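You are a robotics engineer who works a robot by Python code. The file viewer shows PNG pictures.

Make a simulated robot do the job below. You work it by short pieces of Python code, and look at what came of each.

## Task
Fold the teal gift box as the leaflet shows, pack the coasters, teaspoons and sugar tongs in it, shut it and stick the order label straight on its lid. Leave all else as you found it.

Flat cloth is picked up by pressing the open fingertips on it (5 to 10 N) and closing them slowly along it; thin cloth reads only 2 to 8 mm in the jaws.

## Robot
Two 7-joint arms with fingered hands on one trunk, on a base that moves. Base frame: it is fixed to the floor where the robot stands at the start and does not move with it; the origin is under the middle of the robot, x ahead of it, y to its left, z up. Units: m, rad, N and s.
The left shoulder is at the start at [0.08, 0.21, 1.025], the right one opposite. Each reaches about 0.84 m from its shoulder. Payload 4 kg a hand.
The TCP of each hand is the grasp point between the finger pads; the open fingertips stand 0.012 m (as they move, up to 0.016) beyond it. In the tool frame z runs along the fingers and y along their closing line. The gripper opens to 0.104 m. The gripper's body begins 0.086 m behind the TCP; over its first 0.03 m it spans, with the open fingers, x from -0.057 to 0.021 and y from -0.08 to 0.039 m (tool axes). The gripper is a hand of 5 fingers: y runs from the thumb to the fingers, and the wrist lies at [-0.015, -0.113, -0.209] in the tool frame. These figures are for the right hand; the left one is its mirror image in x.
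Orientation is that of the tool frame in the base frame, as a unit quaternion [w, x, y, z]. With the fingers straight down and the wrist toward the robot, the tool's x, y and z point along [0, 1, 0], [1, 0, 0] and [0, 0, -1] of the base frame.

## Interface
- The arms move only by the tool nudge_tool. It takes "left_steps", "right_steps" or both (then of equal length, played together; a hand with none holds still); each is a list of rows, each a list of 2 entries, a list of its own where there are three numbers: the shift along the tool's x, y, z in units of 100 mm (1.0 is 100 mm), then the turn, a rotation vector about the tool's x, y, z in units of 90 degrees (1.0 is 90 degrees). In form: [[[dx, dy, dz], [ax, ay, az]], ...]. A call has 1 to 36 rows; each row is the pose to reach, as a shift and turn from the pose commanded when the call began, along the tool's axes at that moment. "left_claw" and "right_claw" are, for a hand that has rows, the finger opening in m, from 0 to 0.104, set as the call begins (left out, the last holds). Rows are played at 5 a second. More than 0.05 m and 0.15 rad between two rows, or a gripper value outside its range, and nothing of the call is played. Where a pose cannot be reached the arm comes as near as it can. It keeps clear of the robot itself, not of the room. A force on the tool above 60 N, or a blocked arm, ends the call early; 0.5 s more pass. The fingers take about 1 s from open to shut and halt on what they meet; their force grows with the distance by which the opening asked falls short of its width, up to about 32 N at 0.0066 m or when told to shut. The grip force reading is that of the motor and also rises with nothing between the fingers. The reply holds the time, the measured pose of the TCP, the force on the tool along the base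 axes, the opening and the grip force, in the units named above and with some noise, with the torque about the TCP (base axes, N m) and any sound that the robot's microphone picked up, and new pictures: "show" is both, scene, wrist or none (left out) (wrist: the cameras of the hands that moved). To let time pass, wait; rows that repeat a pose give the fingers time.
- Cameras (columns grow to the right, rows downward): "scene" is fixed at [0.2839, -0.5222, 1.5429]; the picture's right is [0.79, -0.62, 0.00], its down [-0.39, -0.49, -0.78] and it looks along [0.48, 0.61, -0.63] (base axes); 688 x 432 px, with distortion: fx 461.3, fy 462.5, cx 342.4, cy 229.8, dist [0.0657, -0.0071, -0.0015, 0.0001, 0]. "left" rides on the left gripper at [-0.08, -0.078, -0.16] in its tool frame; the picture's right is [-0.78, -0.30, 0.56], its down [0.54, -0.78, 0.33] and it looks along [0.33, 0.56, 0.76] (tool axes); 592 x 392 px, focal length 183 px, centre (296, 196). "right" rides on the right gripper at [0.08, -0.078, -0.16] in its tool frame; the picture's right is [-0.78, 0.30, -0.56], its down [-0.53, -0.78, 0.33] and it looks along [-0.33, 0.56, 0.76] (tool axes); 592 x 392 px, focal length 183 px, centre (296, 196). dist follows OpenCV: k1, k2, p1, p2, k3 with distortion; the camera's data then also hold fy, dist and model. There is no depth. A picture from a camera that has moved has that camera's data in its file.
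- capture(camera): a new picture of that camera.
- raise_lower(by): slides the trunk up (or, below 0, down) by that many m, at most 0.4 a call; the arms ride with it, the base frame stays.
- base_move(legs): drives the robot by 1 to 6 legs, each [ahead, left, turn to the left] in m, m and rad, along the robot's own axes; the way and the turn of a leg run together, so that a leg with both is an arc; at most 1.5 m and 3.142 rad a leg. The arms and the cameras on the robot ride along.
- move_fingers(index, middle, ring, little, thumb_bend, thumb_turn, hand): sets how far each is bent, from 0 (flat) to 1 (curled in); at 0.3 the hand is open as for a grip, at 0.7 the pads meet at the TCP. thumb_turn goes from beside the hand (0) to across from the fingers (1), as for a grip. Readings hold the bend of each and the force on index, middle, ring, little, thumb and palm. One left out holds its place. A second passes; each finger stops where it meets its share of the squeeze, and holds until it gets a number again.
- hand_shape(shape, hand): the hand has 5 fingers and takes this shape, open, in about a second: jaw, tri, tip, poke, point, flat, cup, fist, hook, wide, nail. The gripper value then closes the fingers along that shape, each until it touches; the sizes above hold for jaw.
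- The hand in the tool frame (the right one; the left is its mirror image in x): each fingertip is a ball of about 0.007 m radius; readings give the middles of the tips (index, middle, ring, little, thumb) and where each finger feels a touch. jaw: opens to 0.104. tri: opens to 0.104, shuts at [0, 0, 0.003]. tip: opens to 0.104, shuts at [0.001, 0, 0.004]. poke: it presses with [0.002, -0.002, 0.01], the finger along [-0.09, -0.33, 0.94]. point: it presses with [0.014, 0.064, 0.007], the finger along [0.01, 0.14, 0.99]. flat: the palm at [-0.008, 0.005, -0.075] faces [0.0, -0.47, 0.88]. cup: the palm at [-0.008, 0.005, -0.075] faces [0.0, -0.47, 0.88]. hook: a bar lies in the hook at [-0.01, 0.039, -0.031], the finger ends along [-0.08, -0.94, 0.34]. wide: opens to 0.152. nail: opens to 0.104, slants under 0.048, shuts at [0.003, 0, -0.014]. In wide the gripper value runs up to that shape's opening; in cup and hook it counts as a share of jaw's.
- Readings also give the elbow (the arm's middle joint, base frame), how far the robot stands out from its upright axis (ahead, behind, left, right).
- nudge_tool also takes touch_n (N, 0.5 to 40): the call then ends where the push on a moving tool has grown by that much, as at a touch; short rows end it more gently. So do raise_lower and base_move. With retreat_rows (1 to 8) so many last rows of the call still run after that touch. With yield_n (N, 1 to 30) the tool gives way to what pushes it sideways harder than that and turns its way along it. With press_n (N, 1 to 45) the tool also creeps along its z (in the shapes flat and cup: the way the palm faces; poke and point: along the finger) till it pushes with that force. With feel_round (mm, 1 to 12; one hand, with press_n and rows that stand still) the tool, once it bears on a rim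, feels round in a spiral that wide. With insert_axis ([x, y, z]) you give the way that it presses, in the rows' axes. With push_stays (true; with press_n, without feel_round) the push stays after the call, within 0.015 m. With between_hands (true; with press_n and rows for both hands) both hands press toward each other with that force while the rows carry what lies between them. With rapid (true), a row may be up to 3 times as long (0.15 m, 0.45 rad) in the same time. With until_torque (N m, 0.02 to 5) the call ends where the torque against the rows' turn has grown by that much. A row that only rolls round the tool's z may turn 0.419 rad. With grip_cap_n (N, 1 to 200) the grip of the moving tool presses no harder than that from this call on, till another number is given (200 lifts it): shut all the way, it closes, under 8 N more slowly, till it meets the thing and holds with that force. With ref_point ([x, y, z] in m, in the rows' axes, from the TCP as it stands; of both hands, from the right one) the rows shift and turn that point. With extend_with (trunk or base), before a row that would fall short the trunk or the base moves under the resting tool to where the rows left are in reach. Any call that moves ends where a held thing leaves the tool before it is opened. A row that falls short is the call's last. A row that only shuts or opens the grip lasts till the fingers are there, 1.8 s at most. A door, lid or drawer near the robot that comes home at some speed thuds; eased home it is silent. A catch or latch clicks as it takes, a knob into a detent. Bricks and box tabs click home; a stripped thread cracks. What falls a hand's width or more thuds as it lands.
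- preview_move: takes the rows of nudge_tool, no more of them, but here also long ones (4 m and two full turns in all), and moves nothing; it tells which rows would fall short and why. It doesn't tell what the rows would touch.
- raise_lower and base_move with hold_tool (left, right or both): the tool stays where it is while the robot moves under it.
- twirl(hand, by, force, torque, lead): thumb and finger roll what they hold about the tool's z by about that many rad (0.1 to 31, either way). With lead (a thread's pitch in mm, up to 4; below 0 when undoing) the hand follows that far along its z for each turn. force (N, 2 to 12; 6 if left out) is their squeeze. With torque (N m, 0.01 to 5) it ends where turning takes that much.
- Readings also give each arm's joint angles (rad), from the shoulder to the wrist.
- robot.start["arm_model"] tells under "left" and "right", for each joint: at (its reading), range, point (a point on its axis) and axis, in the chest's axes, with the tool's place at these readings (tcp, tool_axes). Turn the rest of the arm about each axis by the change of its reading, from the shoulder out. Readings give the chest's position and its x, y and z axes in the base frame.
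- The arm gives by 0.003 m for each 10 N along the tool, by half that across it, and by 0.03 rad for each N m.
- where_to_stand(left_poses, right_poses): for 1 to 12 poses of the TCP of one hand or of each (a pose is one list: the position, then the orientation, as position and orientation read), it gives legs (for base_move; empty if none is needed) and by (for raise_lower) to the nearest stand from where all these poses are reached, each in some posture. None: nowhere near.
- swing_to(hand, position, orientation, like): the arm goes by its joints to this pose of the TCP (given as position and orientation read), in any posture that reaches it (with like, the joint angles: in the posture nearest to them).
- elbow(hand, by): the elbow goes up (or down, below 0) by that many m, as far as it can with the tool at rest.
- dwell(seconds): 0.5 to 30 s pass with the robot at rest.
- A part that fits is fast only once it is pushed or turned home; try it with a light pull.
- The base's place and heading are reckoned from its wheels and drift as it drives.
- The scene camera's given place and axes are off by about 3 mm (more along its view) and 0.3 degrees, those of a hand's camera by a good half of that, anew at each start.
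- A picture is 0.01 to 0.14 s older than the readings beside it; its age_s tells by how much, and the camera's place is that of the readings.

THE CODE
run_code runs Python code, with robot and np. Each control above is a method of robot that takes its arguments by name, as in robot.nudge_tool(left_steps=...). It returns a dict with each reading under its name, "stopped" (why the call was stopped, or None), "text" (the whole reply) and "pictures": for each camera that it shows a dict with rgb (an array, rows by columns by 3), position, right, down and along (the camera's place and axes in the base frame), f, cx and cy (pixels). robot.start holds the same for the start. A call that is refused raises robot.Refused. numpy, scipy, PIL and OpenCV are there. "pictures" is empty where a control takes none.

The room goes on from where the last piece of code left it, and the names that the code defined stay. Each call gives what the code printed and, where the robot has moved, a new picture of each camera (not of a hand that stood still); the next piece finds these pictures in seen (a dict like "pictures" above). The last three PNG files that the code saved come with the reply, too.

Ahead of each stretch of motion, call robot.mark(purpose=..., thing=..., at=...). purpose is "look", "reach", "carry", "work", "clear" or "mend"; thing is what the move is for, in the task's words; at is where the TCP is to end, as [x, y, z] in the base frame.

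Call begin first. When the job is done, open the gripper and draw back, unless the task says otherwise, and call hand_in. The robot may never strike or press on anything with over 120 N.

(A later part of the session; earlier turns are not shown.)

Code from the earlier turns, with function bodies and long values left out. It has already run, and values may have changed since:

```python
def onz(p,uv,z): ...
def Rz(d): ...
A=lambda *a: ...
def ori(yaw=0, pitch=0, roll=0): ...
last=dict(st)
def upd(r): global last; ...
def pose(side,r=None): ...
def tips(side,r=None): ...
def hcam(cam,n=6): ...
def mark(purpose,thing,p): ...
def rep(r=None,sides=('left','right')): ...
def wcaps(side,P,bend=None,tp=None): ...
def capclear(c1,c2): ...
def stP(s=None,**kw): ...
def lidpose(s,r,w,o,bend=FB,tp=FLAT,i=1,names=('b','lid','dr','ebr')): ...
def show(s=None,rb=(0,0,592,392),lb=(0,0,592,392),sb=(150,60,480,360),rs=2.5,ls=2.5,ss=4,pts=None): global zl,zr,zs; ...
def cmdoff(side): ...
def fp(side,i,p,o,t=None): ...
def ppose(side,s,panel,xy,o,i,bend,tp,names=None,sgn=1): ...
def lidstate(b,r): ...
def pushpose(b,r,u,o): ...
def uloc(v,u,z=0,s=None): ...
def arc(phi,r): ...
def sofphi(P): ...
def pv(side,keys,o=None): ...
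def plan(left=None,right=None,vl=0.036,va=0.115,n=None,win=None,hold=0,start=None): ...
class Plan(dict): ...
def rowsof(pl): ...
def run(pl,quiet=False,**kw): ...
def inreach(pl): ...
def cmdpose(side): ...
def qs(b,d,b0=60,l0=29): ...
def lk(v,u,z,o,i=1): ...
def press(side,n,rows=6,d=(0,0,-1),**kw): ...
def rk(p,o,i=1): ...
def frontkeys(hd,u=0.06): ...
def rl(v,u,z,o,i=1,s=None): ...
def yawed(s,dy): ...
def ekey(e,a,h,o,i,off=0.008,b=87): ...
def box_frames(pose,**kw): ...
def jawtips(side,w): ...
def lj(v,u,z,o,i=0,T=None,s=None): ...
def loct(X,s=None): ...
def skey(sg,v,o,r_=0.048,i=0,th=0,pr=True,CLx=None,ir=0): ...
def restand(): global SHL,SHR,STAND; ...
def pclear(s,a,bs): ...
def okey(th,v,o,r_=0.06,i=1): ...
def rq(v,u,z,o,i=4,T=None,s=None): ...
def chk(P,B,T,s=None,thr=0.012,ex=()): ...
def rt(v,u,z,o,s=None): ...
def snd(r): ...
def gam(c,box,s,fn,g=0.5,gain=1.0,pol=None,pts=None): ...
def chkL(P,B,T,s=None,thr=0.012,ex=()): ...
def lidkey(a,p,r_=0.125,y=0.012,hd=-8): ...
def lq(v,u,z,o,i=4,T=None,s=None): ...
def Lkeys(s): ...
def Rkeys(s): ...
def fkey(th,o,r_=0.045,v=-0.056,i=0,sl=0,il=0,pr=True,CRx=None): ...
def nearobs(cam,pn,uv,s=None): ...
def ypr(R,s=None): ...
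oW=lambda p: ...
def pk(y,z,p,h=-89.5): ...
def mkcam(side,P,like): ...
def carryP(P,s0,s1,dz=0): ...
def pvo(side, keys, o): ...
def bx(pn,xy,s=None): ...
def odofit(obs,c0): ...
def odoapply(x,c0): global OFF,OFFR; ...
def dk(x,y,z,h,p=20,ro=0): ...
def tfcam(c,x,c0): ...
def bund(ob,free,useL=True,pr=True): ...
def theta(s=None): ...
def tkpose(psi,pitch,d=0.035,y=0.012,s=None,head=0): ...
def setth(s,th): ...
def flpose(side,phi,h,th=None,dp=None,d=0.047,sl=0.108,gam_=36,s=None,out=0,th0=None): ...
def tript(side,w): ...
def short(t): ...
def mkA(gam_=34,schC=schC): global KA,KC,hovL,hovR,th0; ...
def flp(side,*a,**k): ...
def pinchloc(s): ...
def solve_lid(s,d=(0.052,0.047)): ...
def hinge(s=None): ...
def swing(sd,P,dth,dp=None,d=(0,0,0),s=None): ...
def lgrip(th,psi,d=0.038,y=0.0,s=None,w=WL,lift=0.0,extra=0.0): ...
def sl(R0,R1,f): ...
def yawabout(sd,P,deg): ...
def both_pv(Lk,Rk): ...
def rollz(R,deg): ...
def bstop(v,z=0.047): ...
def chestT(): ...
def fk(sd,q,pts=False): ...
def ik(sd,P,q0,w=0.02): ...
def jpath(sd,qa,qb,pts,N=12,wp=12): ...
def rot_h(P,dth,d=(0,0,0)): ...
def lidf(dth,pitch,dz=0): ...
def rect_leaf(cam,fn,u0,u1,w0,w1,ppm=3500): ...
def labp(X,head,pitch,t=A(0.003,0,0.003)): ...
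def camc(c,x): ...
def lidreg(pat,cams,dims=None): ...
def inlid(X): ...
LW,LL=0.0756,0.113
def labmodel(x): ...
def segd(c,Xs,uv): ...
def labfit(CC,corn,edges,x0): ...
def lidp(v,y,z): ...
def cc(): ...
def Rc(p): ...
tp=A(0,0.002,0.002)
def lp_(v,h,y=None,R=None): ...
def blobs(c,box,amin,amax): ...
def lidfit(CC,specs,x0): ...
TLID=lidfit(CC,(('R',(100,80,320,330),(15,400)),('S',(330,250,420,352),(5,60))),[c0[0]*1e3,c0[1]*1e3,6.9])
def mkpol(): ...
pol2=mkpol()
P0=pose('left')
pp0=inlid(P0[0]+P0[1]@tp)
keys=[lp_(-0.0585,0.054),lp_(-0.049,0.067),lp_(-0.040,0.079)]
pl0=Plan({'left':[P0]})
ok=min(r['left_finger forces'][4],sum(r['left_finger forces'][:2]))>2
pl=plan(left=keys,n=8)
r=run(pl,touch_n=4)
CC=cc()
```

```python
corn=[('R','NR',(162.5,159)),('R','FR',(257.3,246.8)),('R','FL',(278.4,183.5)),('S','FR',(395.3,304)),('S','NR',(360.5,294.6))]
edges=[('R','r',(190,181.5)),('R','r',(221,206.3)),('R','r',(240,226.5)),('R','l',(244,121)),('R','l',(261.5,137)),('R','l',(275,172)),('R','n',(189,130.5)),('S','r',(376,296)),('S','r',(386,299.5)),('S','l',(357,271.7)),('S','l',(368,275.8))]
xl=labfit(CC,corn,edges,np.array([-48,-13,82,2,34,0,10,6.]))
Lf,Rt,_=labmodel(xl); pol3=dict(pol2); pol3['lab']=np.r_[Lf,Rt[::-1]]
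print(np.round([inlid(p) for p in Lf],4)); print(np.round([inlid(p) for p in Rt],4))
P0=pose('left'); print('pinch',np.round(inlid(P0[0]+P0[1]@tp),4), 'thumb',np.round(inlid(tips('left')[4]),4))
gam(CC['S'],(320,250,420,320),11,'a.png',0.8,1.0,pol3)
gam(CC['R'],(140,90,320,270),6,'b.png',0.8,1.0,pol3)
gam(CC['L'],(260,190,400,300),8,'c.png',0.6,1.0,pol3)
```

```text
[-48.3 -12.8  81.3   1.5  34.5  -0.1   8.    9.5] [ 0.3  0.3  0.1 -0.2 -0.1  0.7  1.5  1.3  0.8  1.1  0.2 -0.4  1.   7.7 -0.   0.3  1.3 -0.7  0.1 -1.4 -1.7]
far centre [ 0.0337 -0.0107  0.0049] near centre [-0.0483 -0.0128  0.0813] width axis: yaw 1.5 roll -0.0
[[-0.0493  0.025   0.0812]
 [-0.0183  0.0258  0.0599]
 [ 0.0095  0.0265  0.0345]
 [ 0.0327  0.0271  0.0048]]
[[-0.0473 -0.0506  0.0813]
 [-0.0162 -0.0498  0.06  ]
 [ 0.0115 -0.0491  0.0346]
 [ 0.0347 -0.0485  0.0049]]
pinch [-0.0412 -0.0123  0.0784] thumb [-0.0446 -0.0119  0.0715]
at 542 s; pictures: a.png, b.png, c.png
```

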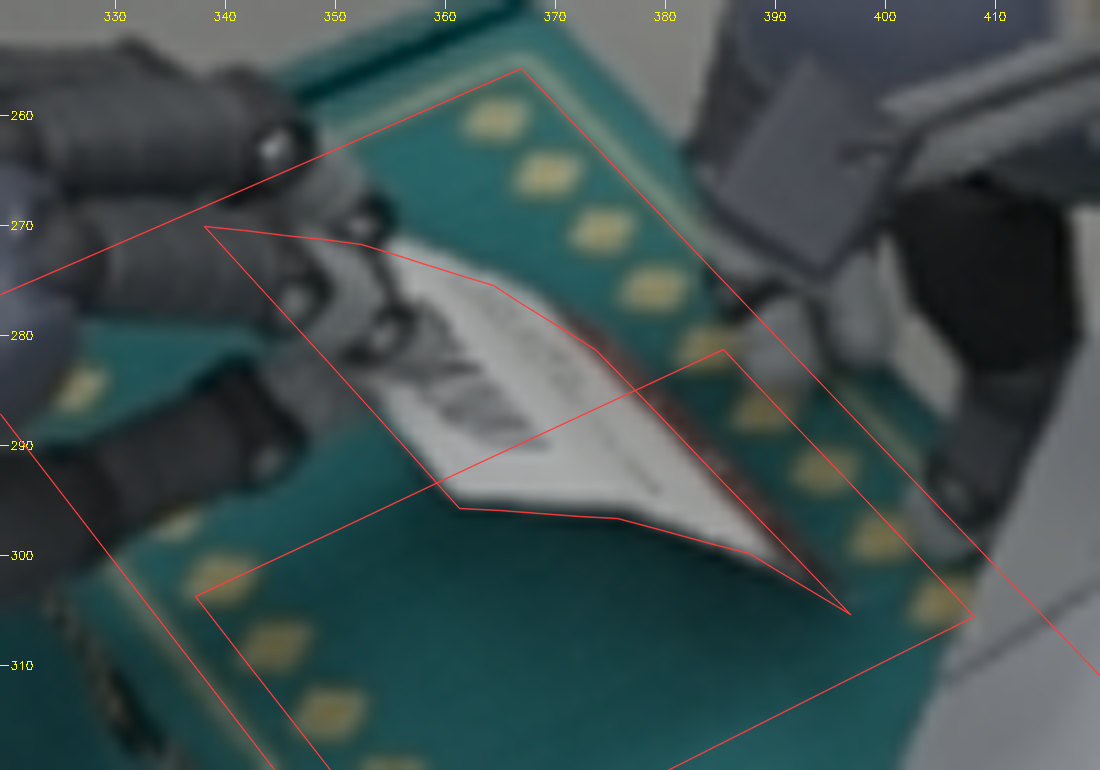

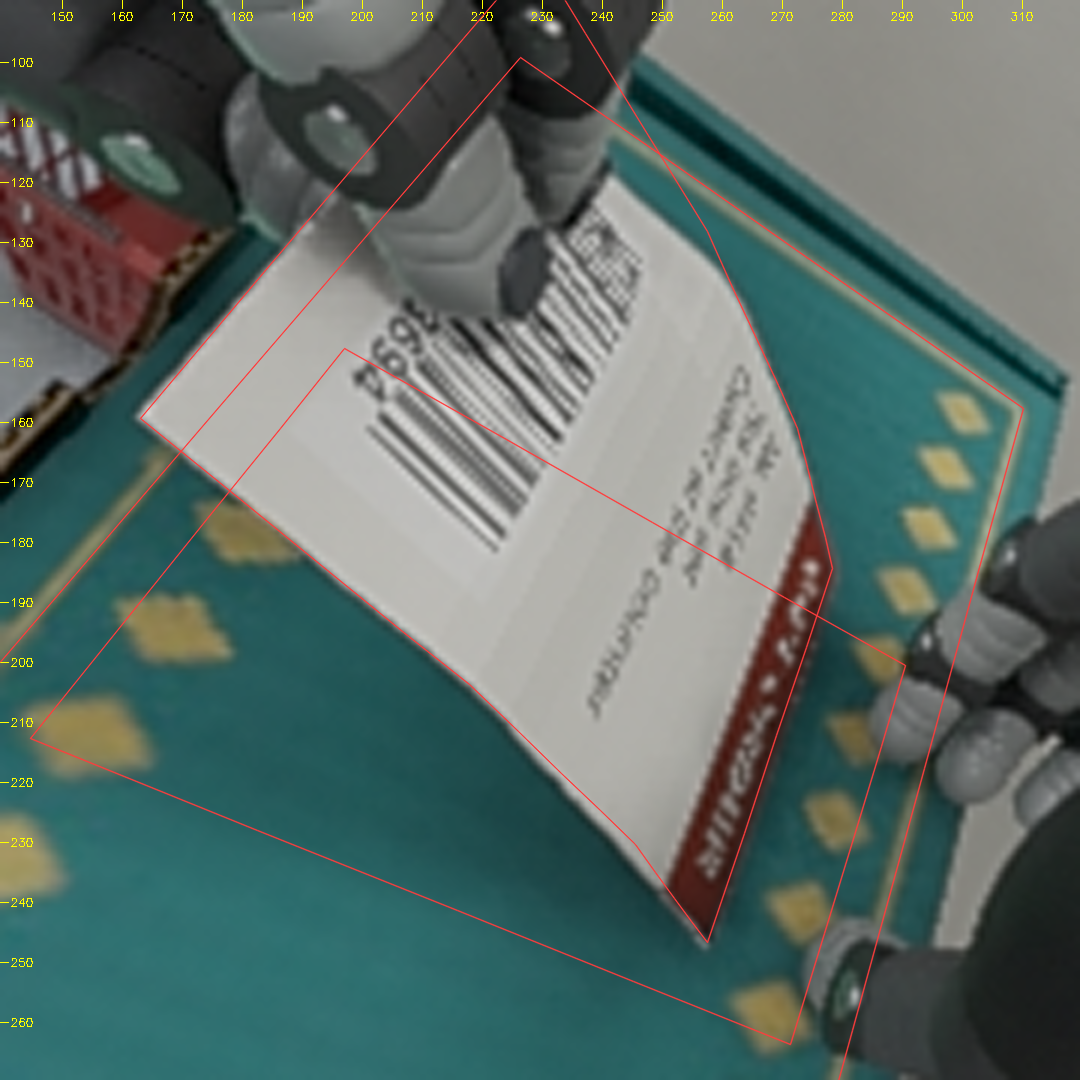

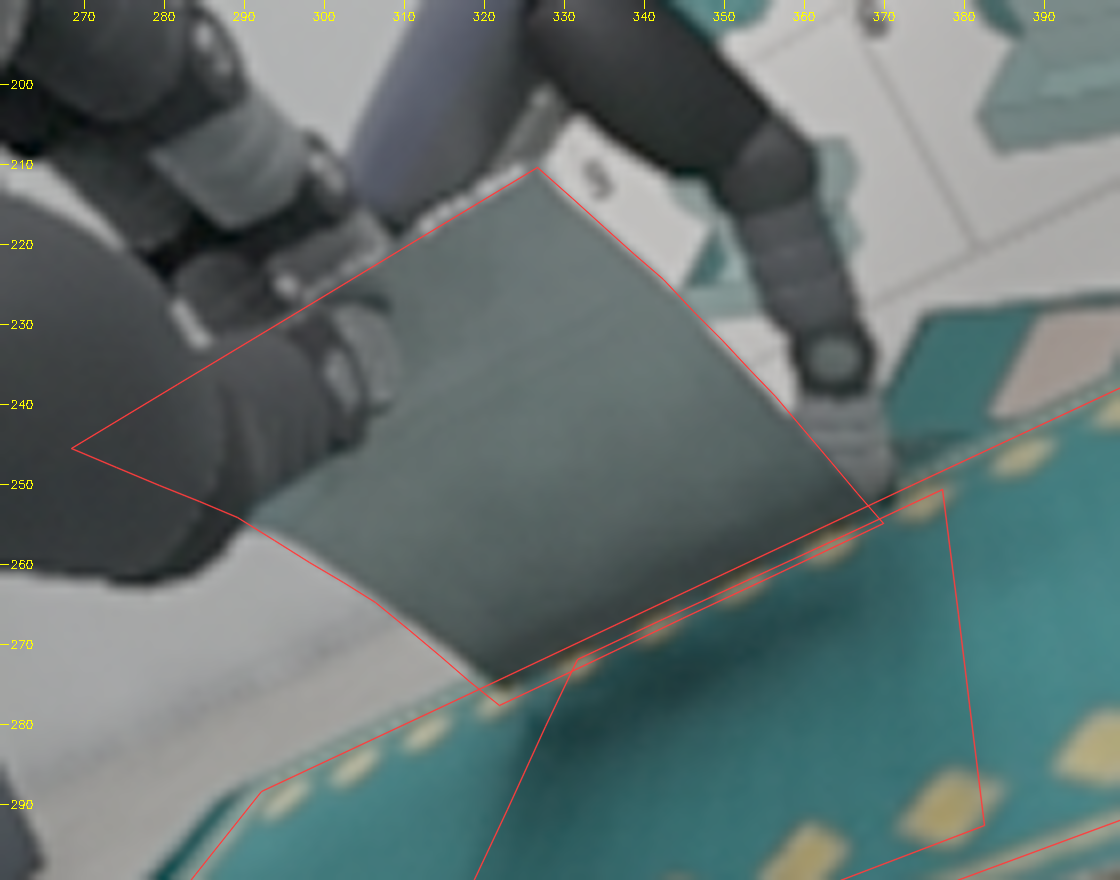

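```python
tp=A(0,0,0.0025); P0=pose('left'); RL0=P0[1]; pp0=inlid(P0[0]+P0[1]@tp); print('pinch',np.round(pp0,4))
from scipy.optimize import minimize
sg=LL/3; s1=sg-0.0084
def chain(a1,h,g=0.245):
    # a1 deg below the lid plane; returns reach along v and angles for pinch height h (None: hanging free)
    a1=np.radians(a1)
    def E(x): return 0.5*((x[0]-a1)**2+(x[1]-x[0])**2)-g*(1.5*np.sin(x[0])+0.5*np.sin(x[1]))
    cons=[] if h is None else [{'type':'ineq','fun':lambda x:(h-s1*np.sin(a1)-sg*np.sin(x[0])-sg*np.sin(x[1]))*100},{'type':'ineq','fun':lambda x:(h-s1*np.sin(a1)-sg*np.sin(x[0]))*100}]
    x=minimize(E,[0.1,0.0],constraints=cons,method='SLSQP').x
    return s1*np.cos(a1)+sg*np.cos(x).sum(), s1*np.sin(a1)+sg*np.sin(x).sum(), np.degrees(x)
print('free',chain(34.5,None,0.17))
for a1,h in((34.5,0.07),(35.5,0.056),(37.5,0.04),(39.5,0.03),(40.5,0.026)):
    print(a1,h,chain(a1,h,0.17))
print(ypr(RL0))
print('R',np.round(inlid(pose('right')[0]),4))
```

```text
pinch [-0.0416 -0.0123  0.0764]
free (np.float64(0.07351173932975494), np.float64(0.07342202886021759), array([47.4665, 50.5593]))
34.5 0.07 (np.float64(0.07722445760269456), np.float64(0.06999995277120091), array([44.4353, 45.9069]))
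35.5 0.056 (np.float64(0.08819016659759724), np.float64(0.05599999819677128), array([33.7453, 28.6869]))
37.5 0.04 (np.float64(0.09478035703181946), np.float64(0.039999999742551556), array([23.22  , 11.2261]))
39.5 0.03 (np.float64(0.09628153294053904), np.float64(0.029999994390586773), array([16.9298,  0.6322]))
40.5 0.026 (np.float64(0.09693308095285219), np.float64(0.025999999176177353), array([10.699,  0.   ]))
[ 3.3 66.3 -0.2]
R [ 0.0603 -0.0204  0.0125]
at 542 s; pictures: none, as the robot has not moved
```

```python
def lq(v,h,pitch,y=-0.0187,yaw=2.0):
    R=ori(yaw,pitch,-0.2); return (lidp(v,y,h)-R@tp,R)
kl=[lq(-0.030,0.0795,66.3,-0.016,2.6),lq(-0.0195,0.0775,66.3),lq(-0.0205,0.070,66.3),lq(-0.032,0.056,65.3),lq(-0.0388,0.040,63.3),lq(-0.0407,0.027,60.5)]
RP2=ori(96,-0.7)
PR=pose('right')
kr1=[(lidp(0.064,-0.0205,0.024),PR[1]),(lidp(0.078,-0.020,0.040),RP2)]
kr2=[(lidp(0.050,-0.019,0.034),RP2),(lidp(0.033,-0.019,0.022),RP2),(lidp(0.032,-0.019,0.016),RP2)]
N=20
pl_l=plan(left=kl,n=N,win={'left':(0.05,0.85)})
pa=plan(right=kr1,n=5); pb=plan(right=kr2,n=7,start={'right':kr1[-1]})
pl=Plan({'left':pl_l['left'],'right':pa['right']+[kr1[-1]]*(N-12)+pb['right']}); pl.start={'left':pose('left'),'right':PR}
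for a,b in zip(pl['left'],pl['right']): print(np.round(inlid(a[0]+a[1]@tp),4),np.round(inlid(b[0]),4),capclear(wcaps('left',a),wcaps('right',b)))
To,Bo=jawtips('left',0.06); To[4]=last['left_fingertips'][4]; Bo[4]=0.71
Pend=(lidp(0.032,-0.019,0.011),RP2)
print('open fingers vs right',capclear(wcaps('left',kl[-1],Bo,To.tolist()),wcaps('right',Pend)))
for n,a,b,r in wcaps('left',kl[-1]):
    if 'th' in n: print(n,np.round(inlid(a),4),np.round(inlid(b),4),r)
print(np.round([inlid(Pend[0]+RP2@A(*t)) for t in last['right_fingertips']],4))
print(inreach(pl))
```

```text
[-0.0416 -0.0123  0.0764] [ 0.0613 -0.0205  0.0167] (np.float64(0.076), 'f1/palm')
[-0.0413 -0.0124  0.0767] [ 0.0642 -0.0205  0.0244] (np.float64(0.08), 'f1/palm')
[-0.0403 -0.0128  0.0777] [ 0.0685 -0.0204  0.0312] (np.float64(0.083), 'f1/palm')
[-0.0378 -0.0137  0.0788] [ 0.0745 -0.0202  0.0373] (np.float64(0.087), 'f1/palm')
[-0.0336 -0.0149  0.0795] [ 0.078 -0.02   0.04 ] (np.float64(0.087), 'f1/palm')
[-0.0284 -0.0164  0.0794] [ 0.078 -0.02   0.04 ] (np.float64(0.082), 'f1/palm')
[-0.0202 -0.0185  0.0781] [ 0.078 -0.02   0.04 ] (np.float64(0.075), 'f1/palm')
[-0.02   -0.0187  0.0727] [ 0.078 -0.02   0.04 ] (np.float64(0.074), 'f1/f0')
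[-0.0225 -0.0187  0.0661] [ 0.078 -0.02   0.04 ] (np.float64(0.076), 'f1/f0')
[-0.0279 -0.0187  0.0608] [ 0.078 -0.02   0.04 ] (np.float64(0.082), 'f1/f0')
[-0.0325 -0.0187  0.0551] [ 0.078 -0.02   0.04 ] (np.float64(0.087), 'f1/f0')
[-0.0359 -0.0187  0.0485] [ 0.078 -0.02   0.04 ] (np.float64(0.09), 'f1/f0')
[-0.0384 -0.0187  0.0417] [ 0.078 -0.02   0.04 ] (np.float64(0.093), 'f1/f0')
[-0.0397 -0.0187  0.0354] [ 0.0742 -0.0198  0.0399] (np.float64(0.091), 'f1/f0')
[-0.0404 -0.0187  0.0307] [ 0.0647 -0.0194  0.0385] (np.float64(0.083), 'f1/f0')
[-0.0407 -0.0187  0.0279] [ 0.0553 -0.0191  0.0358] (np.float64(0.073), 'f1/f0')
[-0.0407 -0.0187  0.027 ] [ 0.0461 -0.019   0.0324] (np.float64(0.064), 'f1/f0')
[-0.0407 -0.0187  0.027 ] [ 0.0367 -0.019   0.0269] (np.float64(0.054), 'f1/f0')
[-0.0407 -0.0187  0.027 ] [ 0.0324 -0.019   0.0197] (np.float64(0.05), 'f1/f0')
[-0.0407 -0.0187  0.027 ] [ 0.032 -0.019  0.016] (np.float64(0.05), 'f1/f0')
open fingers vs right (np.float64(0.031), 'f2/f0')
th [-0.1393 -0.0099  0.0515] [-0.0965 -0.0136  0.0384] 0.015
th [-0.0965 -0.0136  0.0384] [-0.0584 -0.0168  0.0267] 0.009
th [-0.0584 -0.0168  0.0267] [-0.0441 -0.018   0.0224] 0.0075
[[ 0.0263  0.0034  0.0071]
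 [ 0.0435  0.0026  0.0065]
 [ 0.0595  0.0034  0.0102]
 [ 0.0751  0.0048  0.0215]
 [ 0.0313 -0.0421  0.0084]]
True
at 542 s; pictures: scene
```

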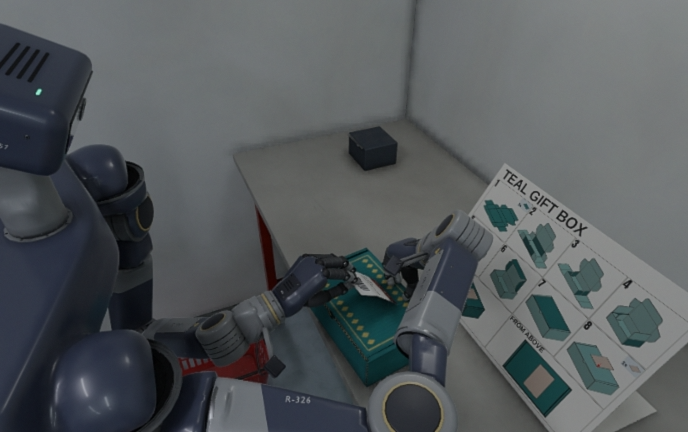

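```python
kr2=[(lidp(0.050,-0.019,0.036),RP2),(lidp(0.033,-0.019,0.025),RP2),(lidp(0.032,-0.019,0.0185),RP2)]
pb=plan(right=kr2,n=7,start={'right':kr1[-1]})
pl=Plan({'left':pl_l['left'],'right':pa['right']+[kr1[-1]]*(N-12)+pb['right']}); pl.start={'left':pose('left'),'right':PR}
assert inreach(pl)
mark('mend','order label',kl[-1][0])
r=run(pl)
P0=pose('left'); print('pinch',np.round(inlid(P0[0]+P0[1]@tp),4)); print('R tips',np.round([inlid(t) for t in tips('right')],4))
Rn,Ln,Sn=hcam('right',4),hcam('left',4),hcam('scene',4)
CC=cc()
gam(CC['S'],(290,230,450,360),7,'a.png',0.8,1.0,pol2)
gam(CC['R'],(90,70,410,350),4,'b.png',0.8,1.0,pol2)
gam(CC['L'],(220,150,460,330),5,'c.png',0.6,1.0,pol2)
```

```text
t 546.5 stopped: None []
left p [0.6617 0.0909 0.9033] F [ 0.1 -0.8 -1.3] ff [5.2, 3.0, 0.0, 0.0, 8.6, 0.0] bend [0.71, 0.71, 0.72, 0.72, 0.71, 1.0] w 0.0 q [ 1.05 -0.09 -2.1   1.98 -1.56 -1.05  1.13]
right p [0.7364 0.0973 0.8873] F [-0.  -0.2  0.2] ff [0.1, 0.0, 0.0, 0.0, 0.0, 0.0] bend [0.59, 0.59, 0.58, 0.58, 0.58, 1.0] w 0.0314 q [ 0.42  1.62 -1.48  1.23 -1.06  1.27  2.21]
["left joints allow a turn about the tool's z of: [0.873, -2.793]", "right joints allow a turn about the tool's z of: [0.524, -1.047]"]
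 err left [0.9 0.9 1.8] mm [-0.1 -0.3  0.2] rows 20
 err right [ 0.9 -1.5 -6.4] mm [ 0.2 -0.1 -0.1] rows 20
pinch [-0.0397 -0.018   0.0288]
R tips [[ 0.0269  0.0018  0.0082]
 [ 0.0441  0.0011  0.0077]
 [ 0.0601  0.0018  0.0114]
 [ 0.0757  0.0031  0.0227]
 [ 0.0319 -0.0437  0.0094]]
at 546 s; pictures: scene, right, left, a.png, b.png, c.png
```

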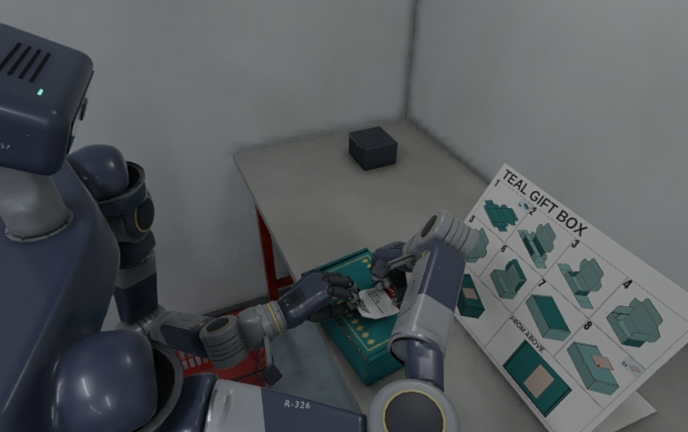

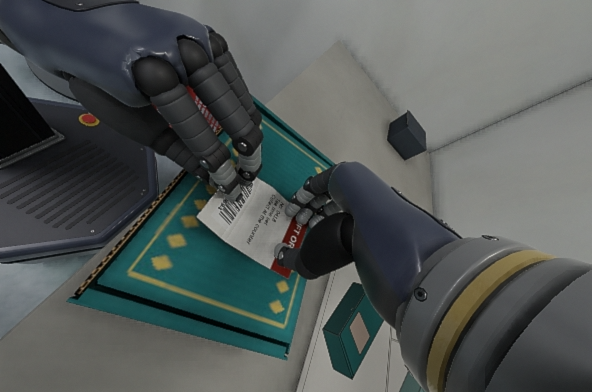

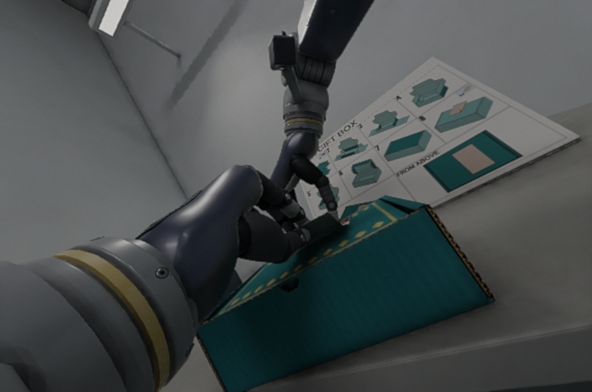

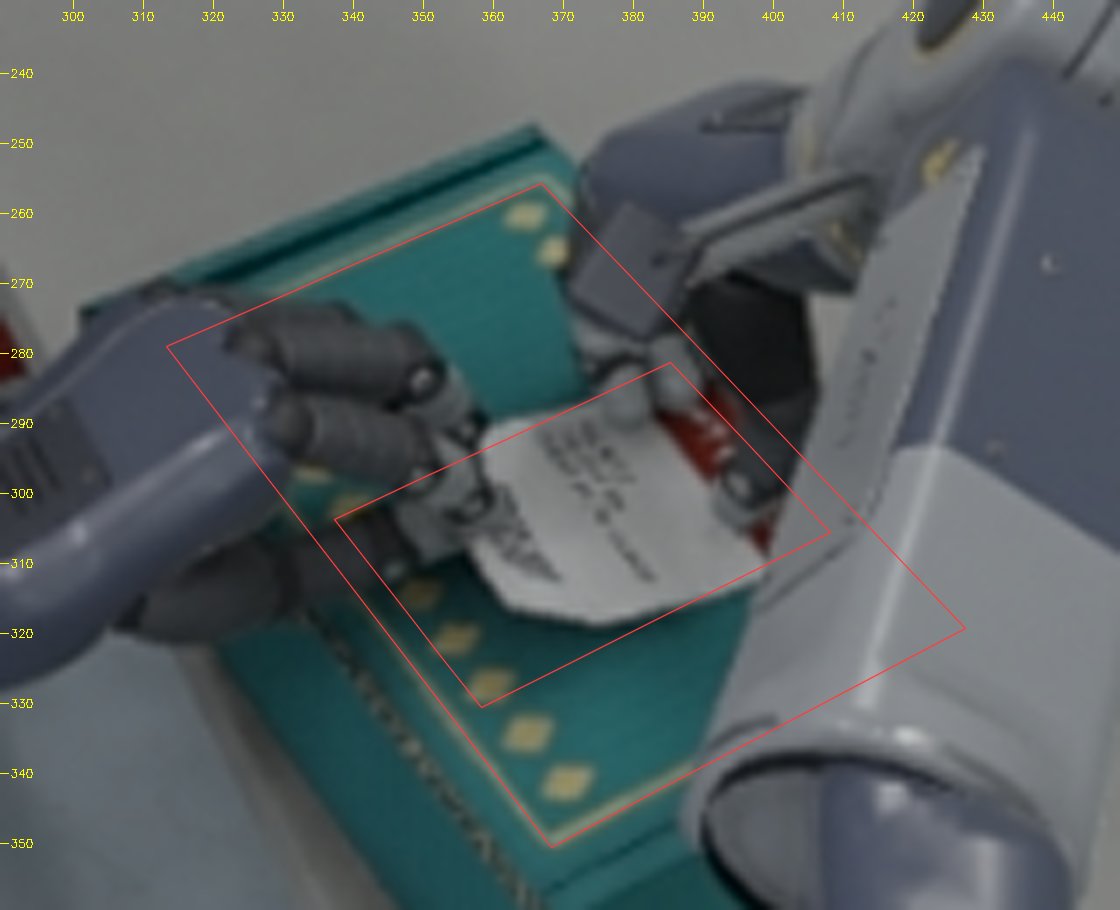

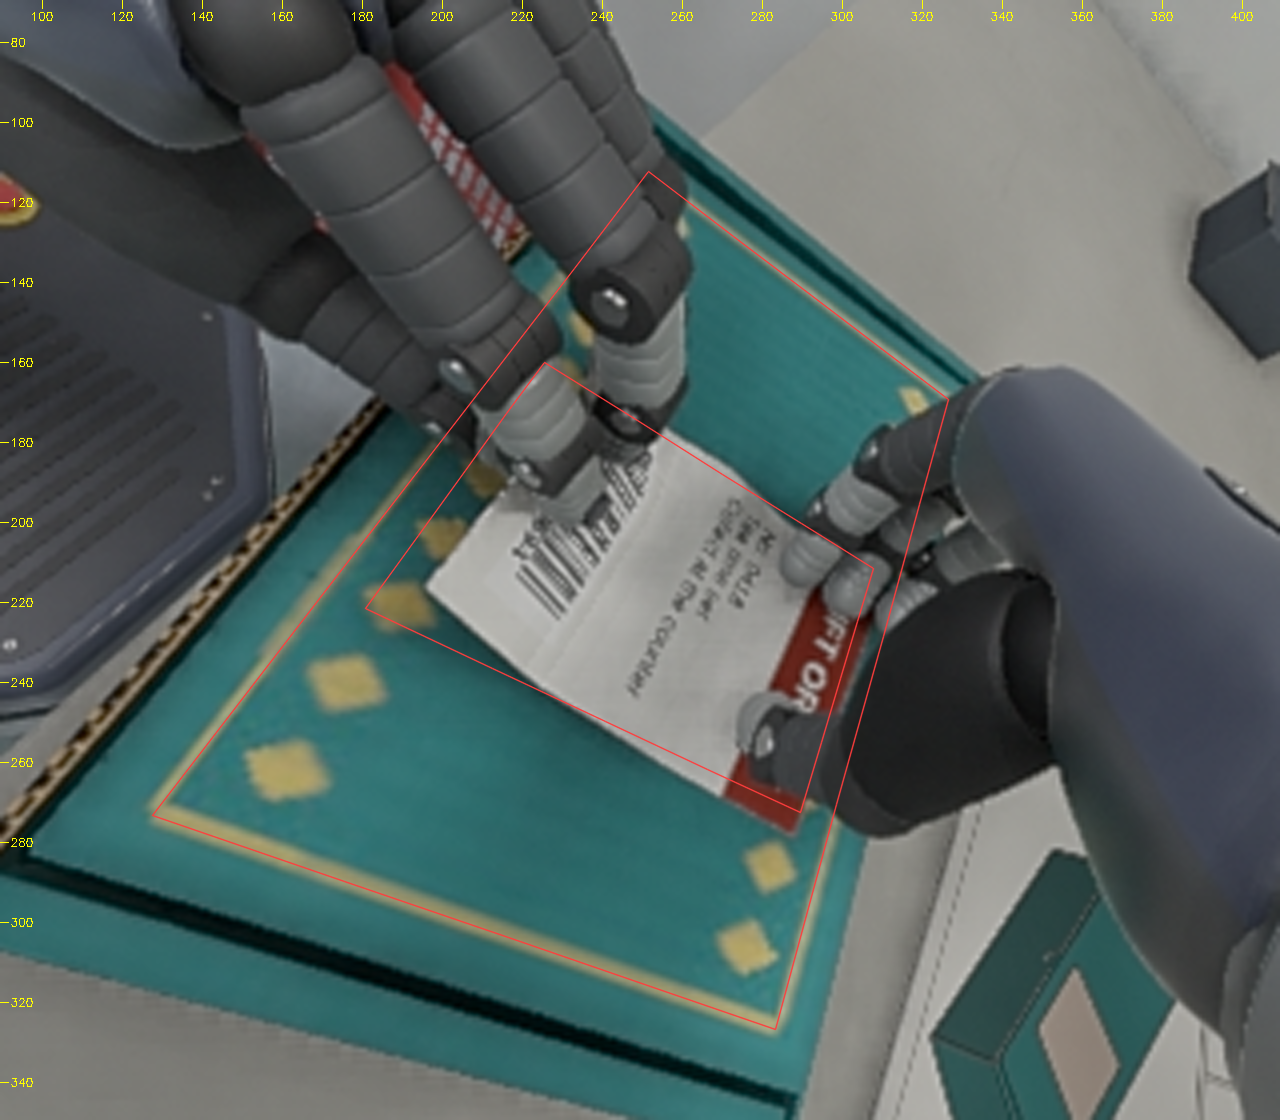

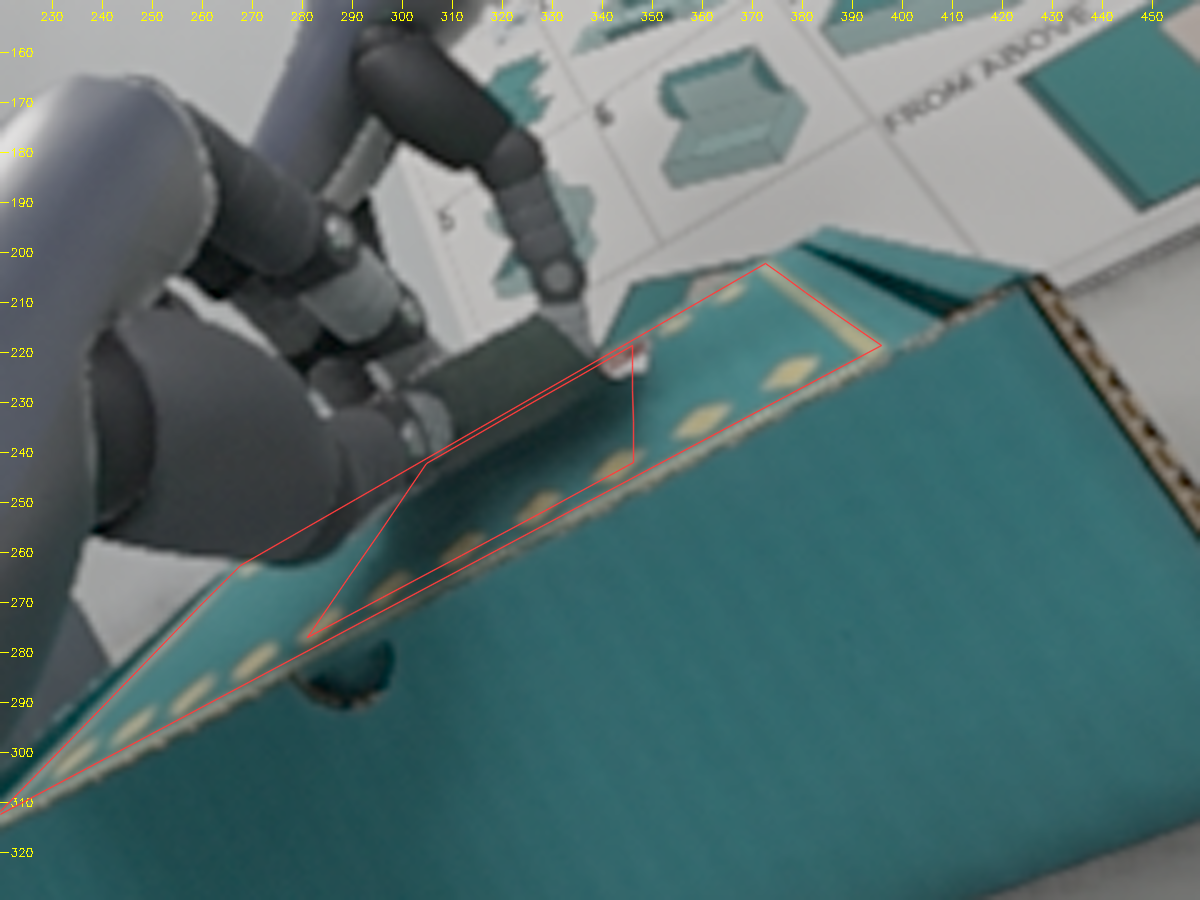

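```python
T2=lidfit(CC,(('R',(100,80,330,330),(15,400)),('S',(330,250,420,352),(5,60))),[TLID[0,3]*1e3,TLID[1,3]*1e3,7.0])
gam(CC['R'],(185,165,315,290),9,'b.png',0.8,1.0,None)
corn=[('R','NR',(196,216.3)),('R','FR',(288,277.5)),('S','NR',(362.3,316.3))]
edges=[('R','r',(270,268)),('R','r',(245,253.7)),('R','r',(222.5,241)),('R','l',(257,177)),('R','l',(272,186)),('R','l',(283,195)),('R','n',(213,194)),('R','f',(302,236)),('S','r',(375,319)),('S','r',(390,315)),('S','r',(397,312.8)),('S','l',(362,289.3)),('S','l',(372,288.3))]
xl=labfit(CC,corn,edges,np.array([-46,-18,34,-2,40,0,-26,-14.]))
Lf,Rt,_=labmodel(xl); pol3=dict(pol2); pol3['lab']=np.r_[Lf,Rt[::-1]]
print(np.round([inlid(p) for p in Lf],4)); print(np.round([inlid(p) for p in Rt],4))
print('right edge on lid',np.round([inlid(onz(CC['R'],A(*uv),lidp(0.04,0,0.0004)[2])[0]) for uv in ((288,277.5),(270,268),(260,262.3))],4))
gam(CC['S'],(330,270,420,330),12,'a.png',0.8,1.0,{'lab':pol3['lab']})
gam(CC['R'],(185,165,315,290),9,'c.png',0.8,1.0,{'lab':pol3['lab']})
```

```text
all [701.5 114.4   7.2] 15 rms 0.65
R [701.4 114.2   7.3] 9
S [702.4 115.7   7.2] 6
[-46.6 -19.5  35.7  -2.7  44.    0.4 -36.8  -4.6] [-0.3  0.2 -0.3 -0.1  0.3 -0.4  0.3 -0.   0.2  2.9 -0.9 -0.8  0.  -0.2 -0.5  0.5  1.  -1.2  0.8]
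far centre [ 0.0554 -0.0246  0.0032] near centre [-0.0466 -0.0195  0.0357] width axis: yaw -3.0 roll 0.3
[[-0.0447  0.0183  0.0359]
 [-0.0176  0.017   0.0097]
 [ 0.0197  0.0151  0.005 ]
 [ 0.0573  0.0132  0.0034]]
[[-0.0486 -0.0572  0.0355]
 [-0.0215 -0.0585  0.0094]
 [ 0.0158 -0.0604  0.0047]
 [ 0.0534 -0.0623  0.003 ]]
right edge on lid [[ 0.0555 -0.0618 -0.    ]
 [ 0.0328 -0.0608  0.0006]
 [ 0.0208 -0.0599  0.0009]]
at 546 s; pictures: b.png, a.png, c.png
```

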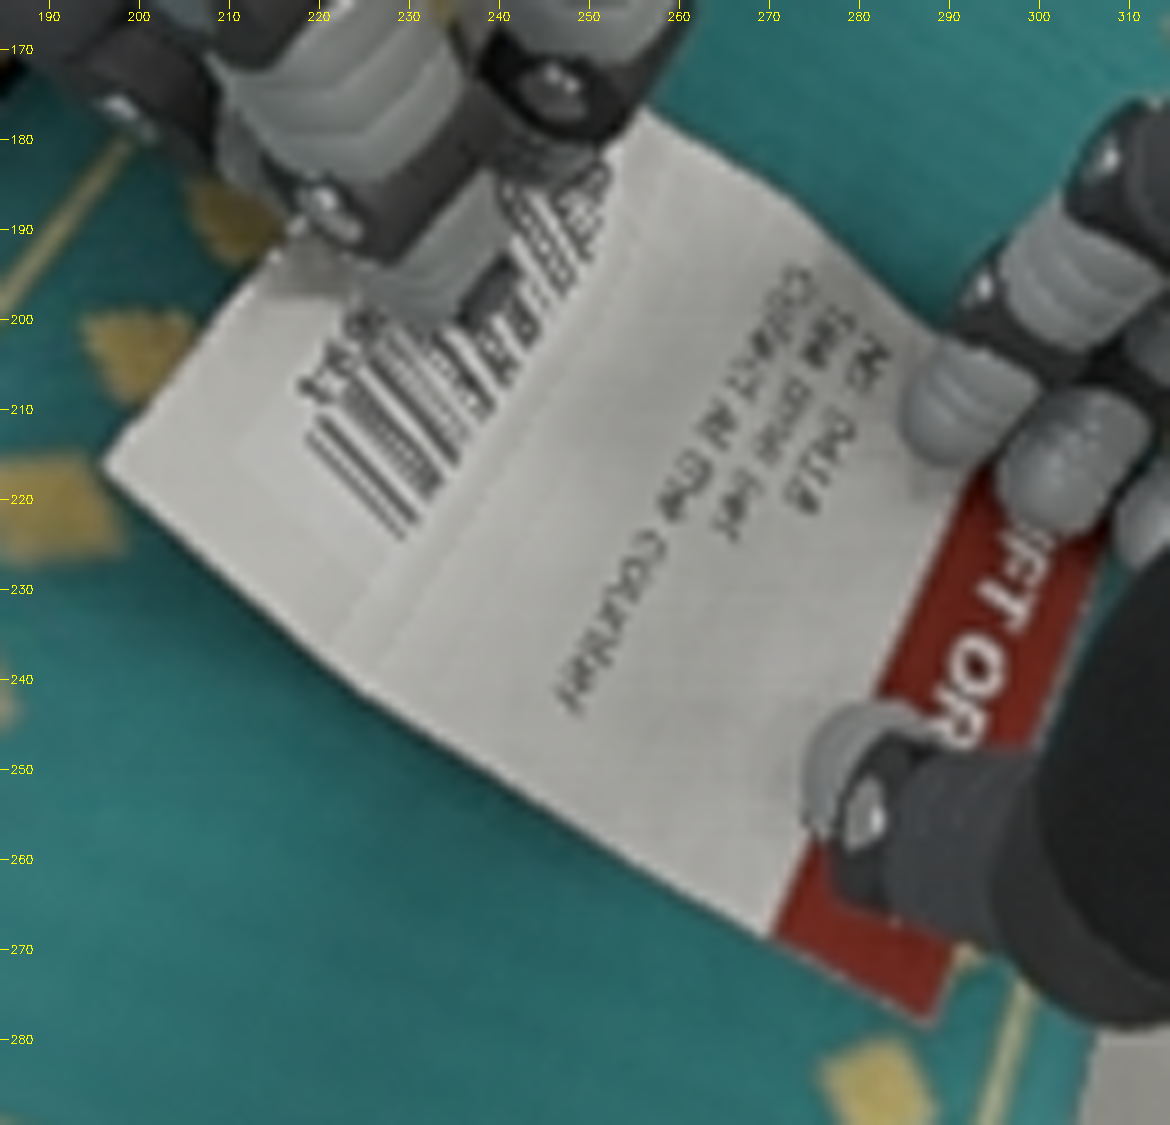

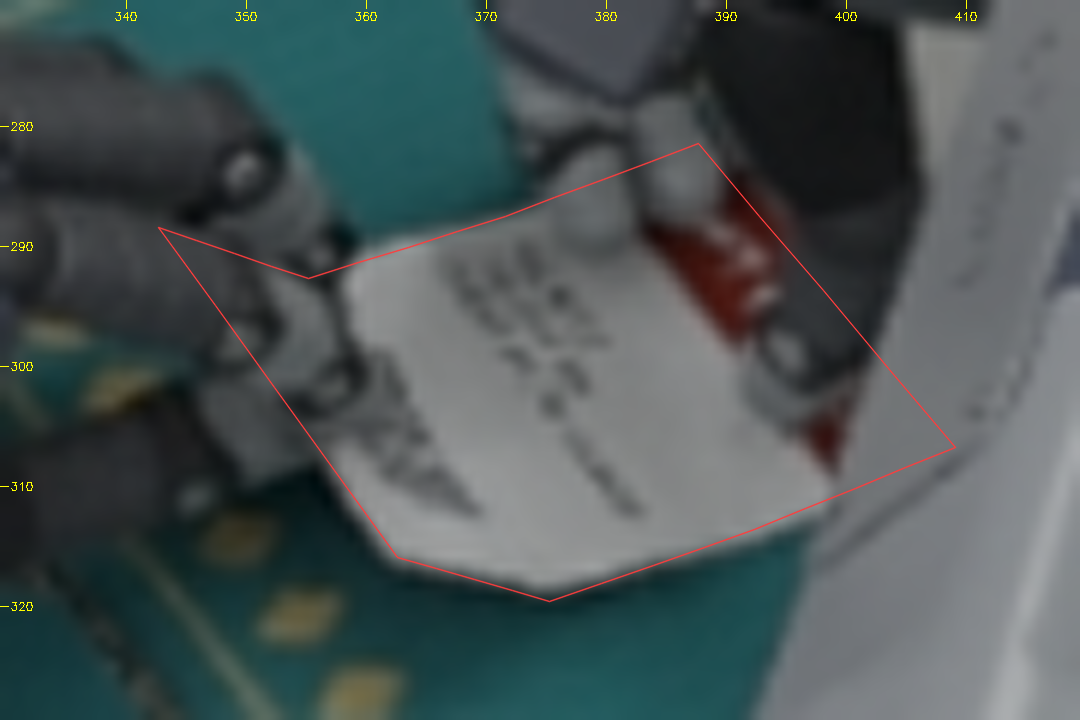

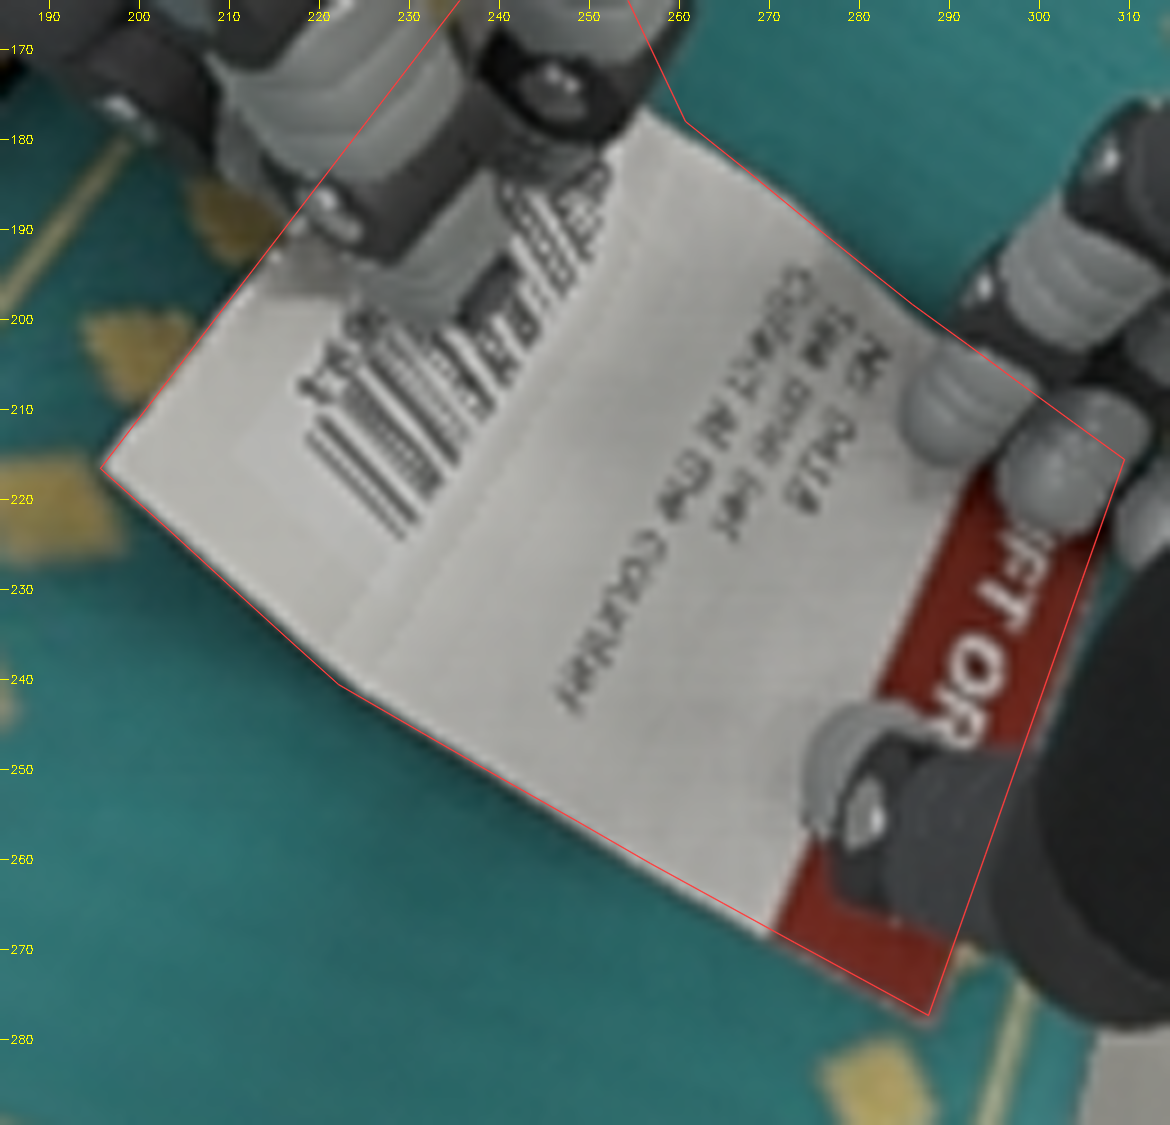

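```python
TLID=T2; pol2=mkpol()
P0=pose('left'); X=P0[0]+P0[1]@tp; print(np.round(inlid(X),4))
Rn_=Rz(3.3)@P0[1]; K=(X+TLID[:3,:3]@A(0,0.0005,-0.001)-Rn_@tp,Rn_)
pl=plan(left=[K],n=4); assert inreach(pl)
mark('mend','order label',K[0])
r=run(pl); rep(r,['right'])
Rn,Ln,Sn=hcam('right',4),hcam('left',4),hcam('scene',4)
CC=cc()
gam(CC['S'],(290,230,450,360),7,'a.png',0.8,1.0,pol2)
gam(CC['R'],(175,155,325,295),8,'b.png',0.8,1.0,pol2)
```

```text
[-0.0395 -0.0185  0.0288]
t 547.6 stopped: None []
left p [0.6622 0.0909 0.9012] F [-0.6 -1.4  0.5] ff [5.1, 3.3, 0.4, 0.1, 8.5, 0.0] bend [0.71, 0.71, 0.71, 0.72, 0.71, 1.0] w 0.0 q [ 1.07 -0.16 -2.1   1.94 -1.63 -1.07  1.14]
["left joints allow a turn about the tool's z of: [0.873, -2.618]"]
 err left [ 0.4 -0.4 -1.1] mm [0.  0.4 0.1] rows 4
t 547.6 stopped: None []
right p [0.7364 0.097  0.8874] F [-0.3  0.2 -0.1] ff [0.1, 0.0, 0.1, 0.1, 0.1, 0.1] bend [0.59, 0.59, 0.58, 0.58, 0.58, 1.0] w 0.0314 q [ 0.42  1.62 -1.48  1.23 -1.06  1.27  2.21]
["left joints allow a turn about the tool's z of: [0.873, -2.618]"]
at 548 s; pictures: scene, left, a.png, b.png
```

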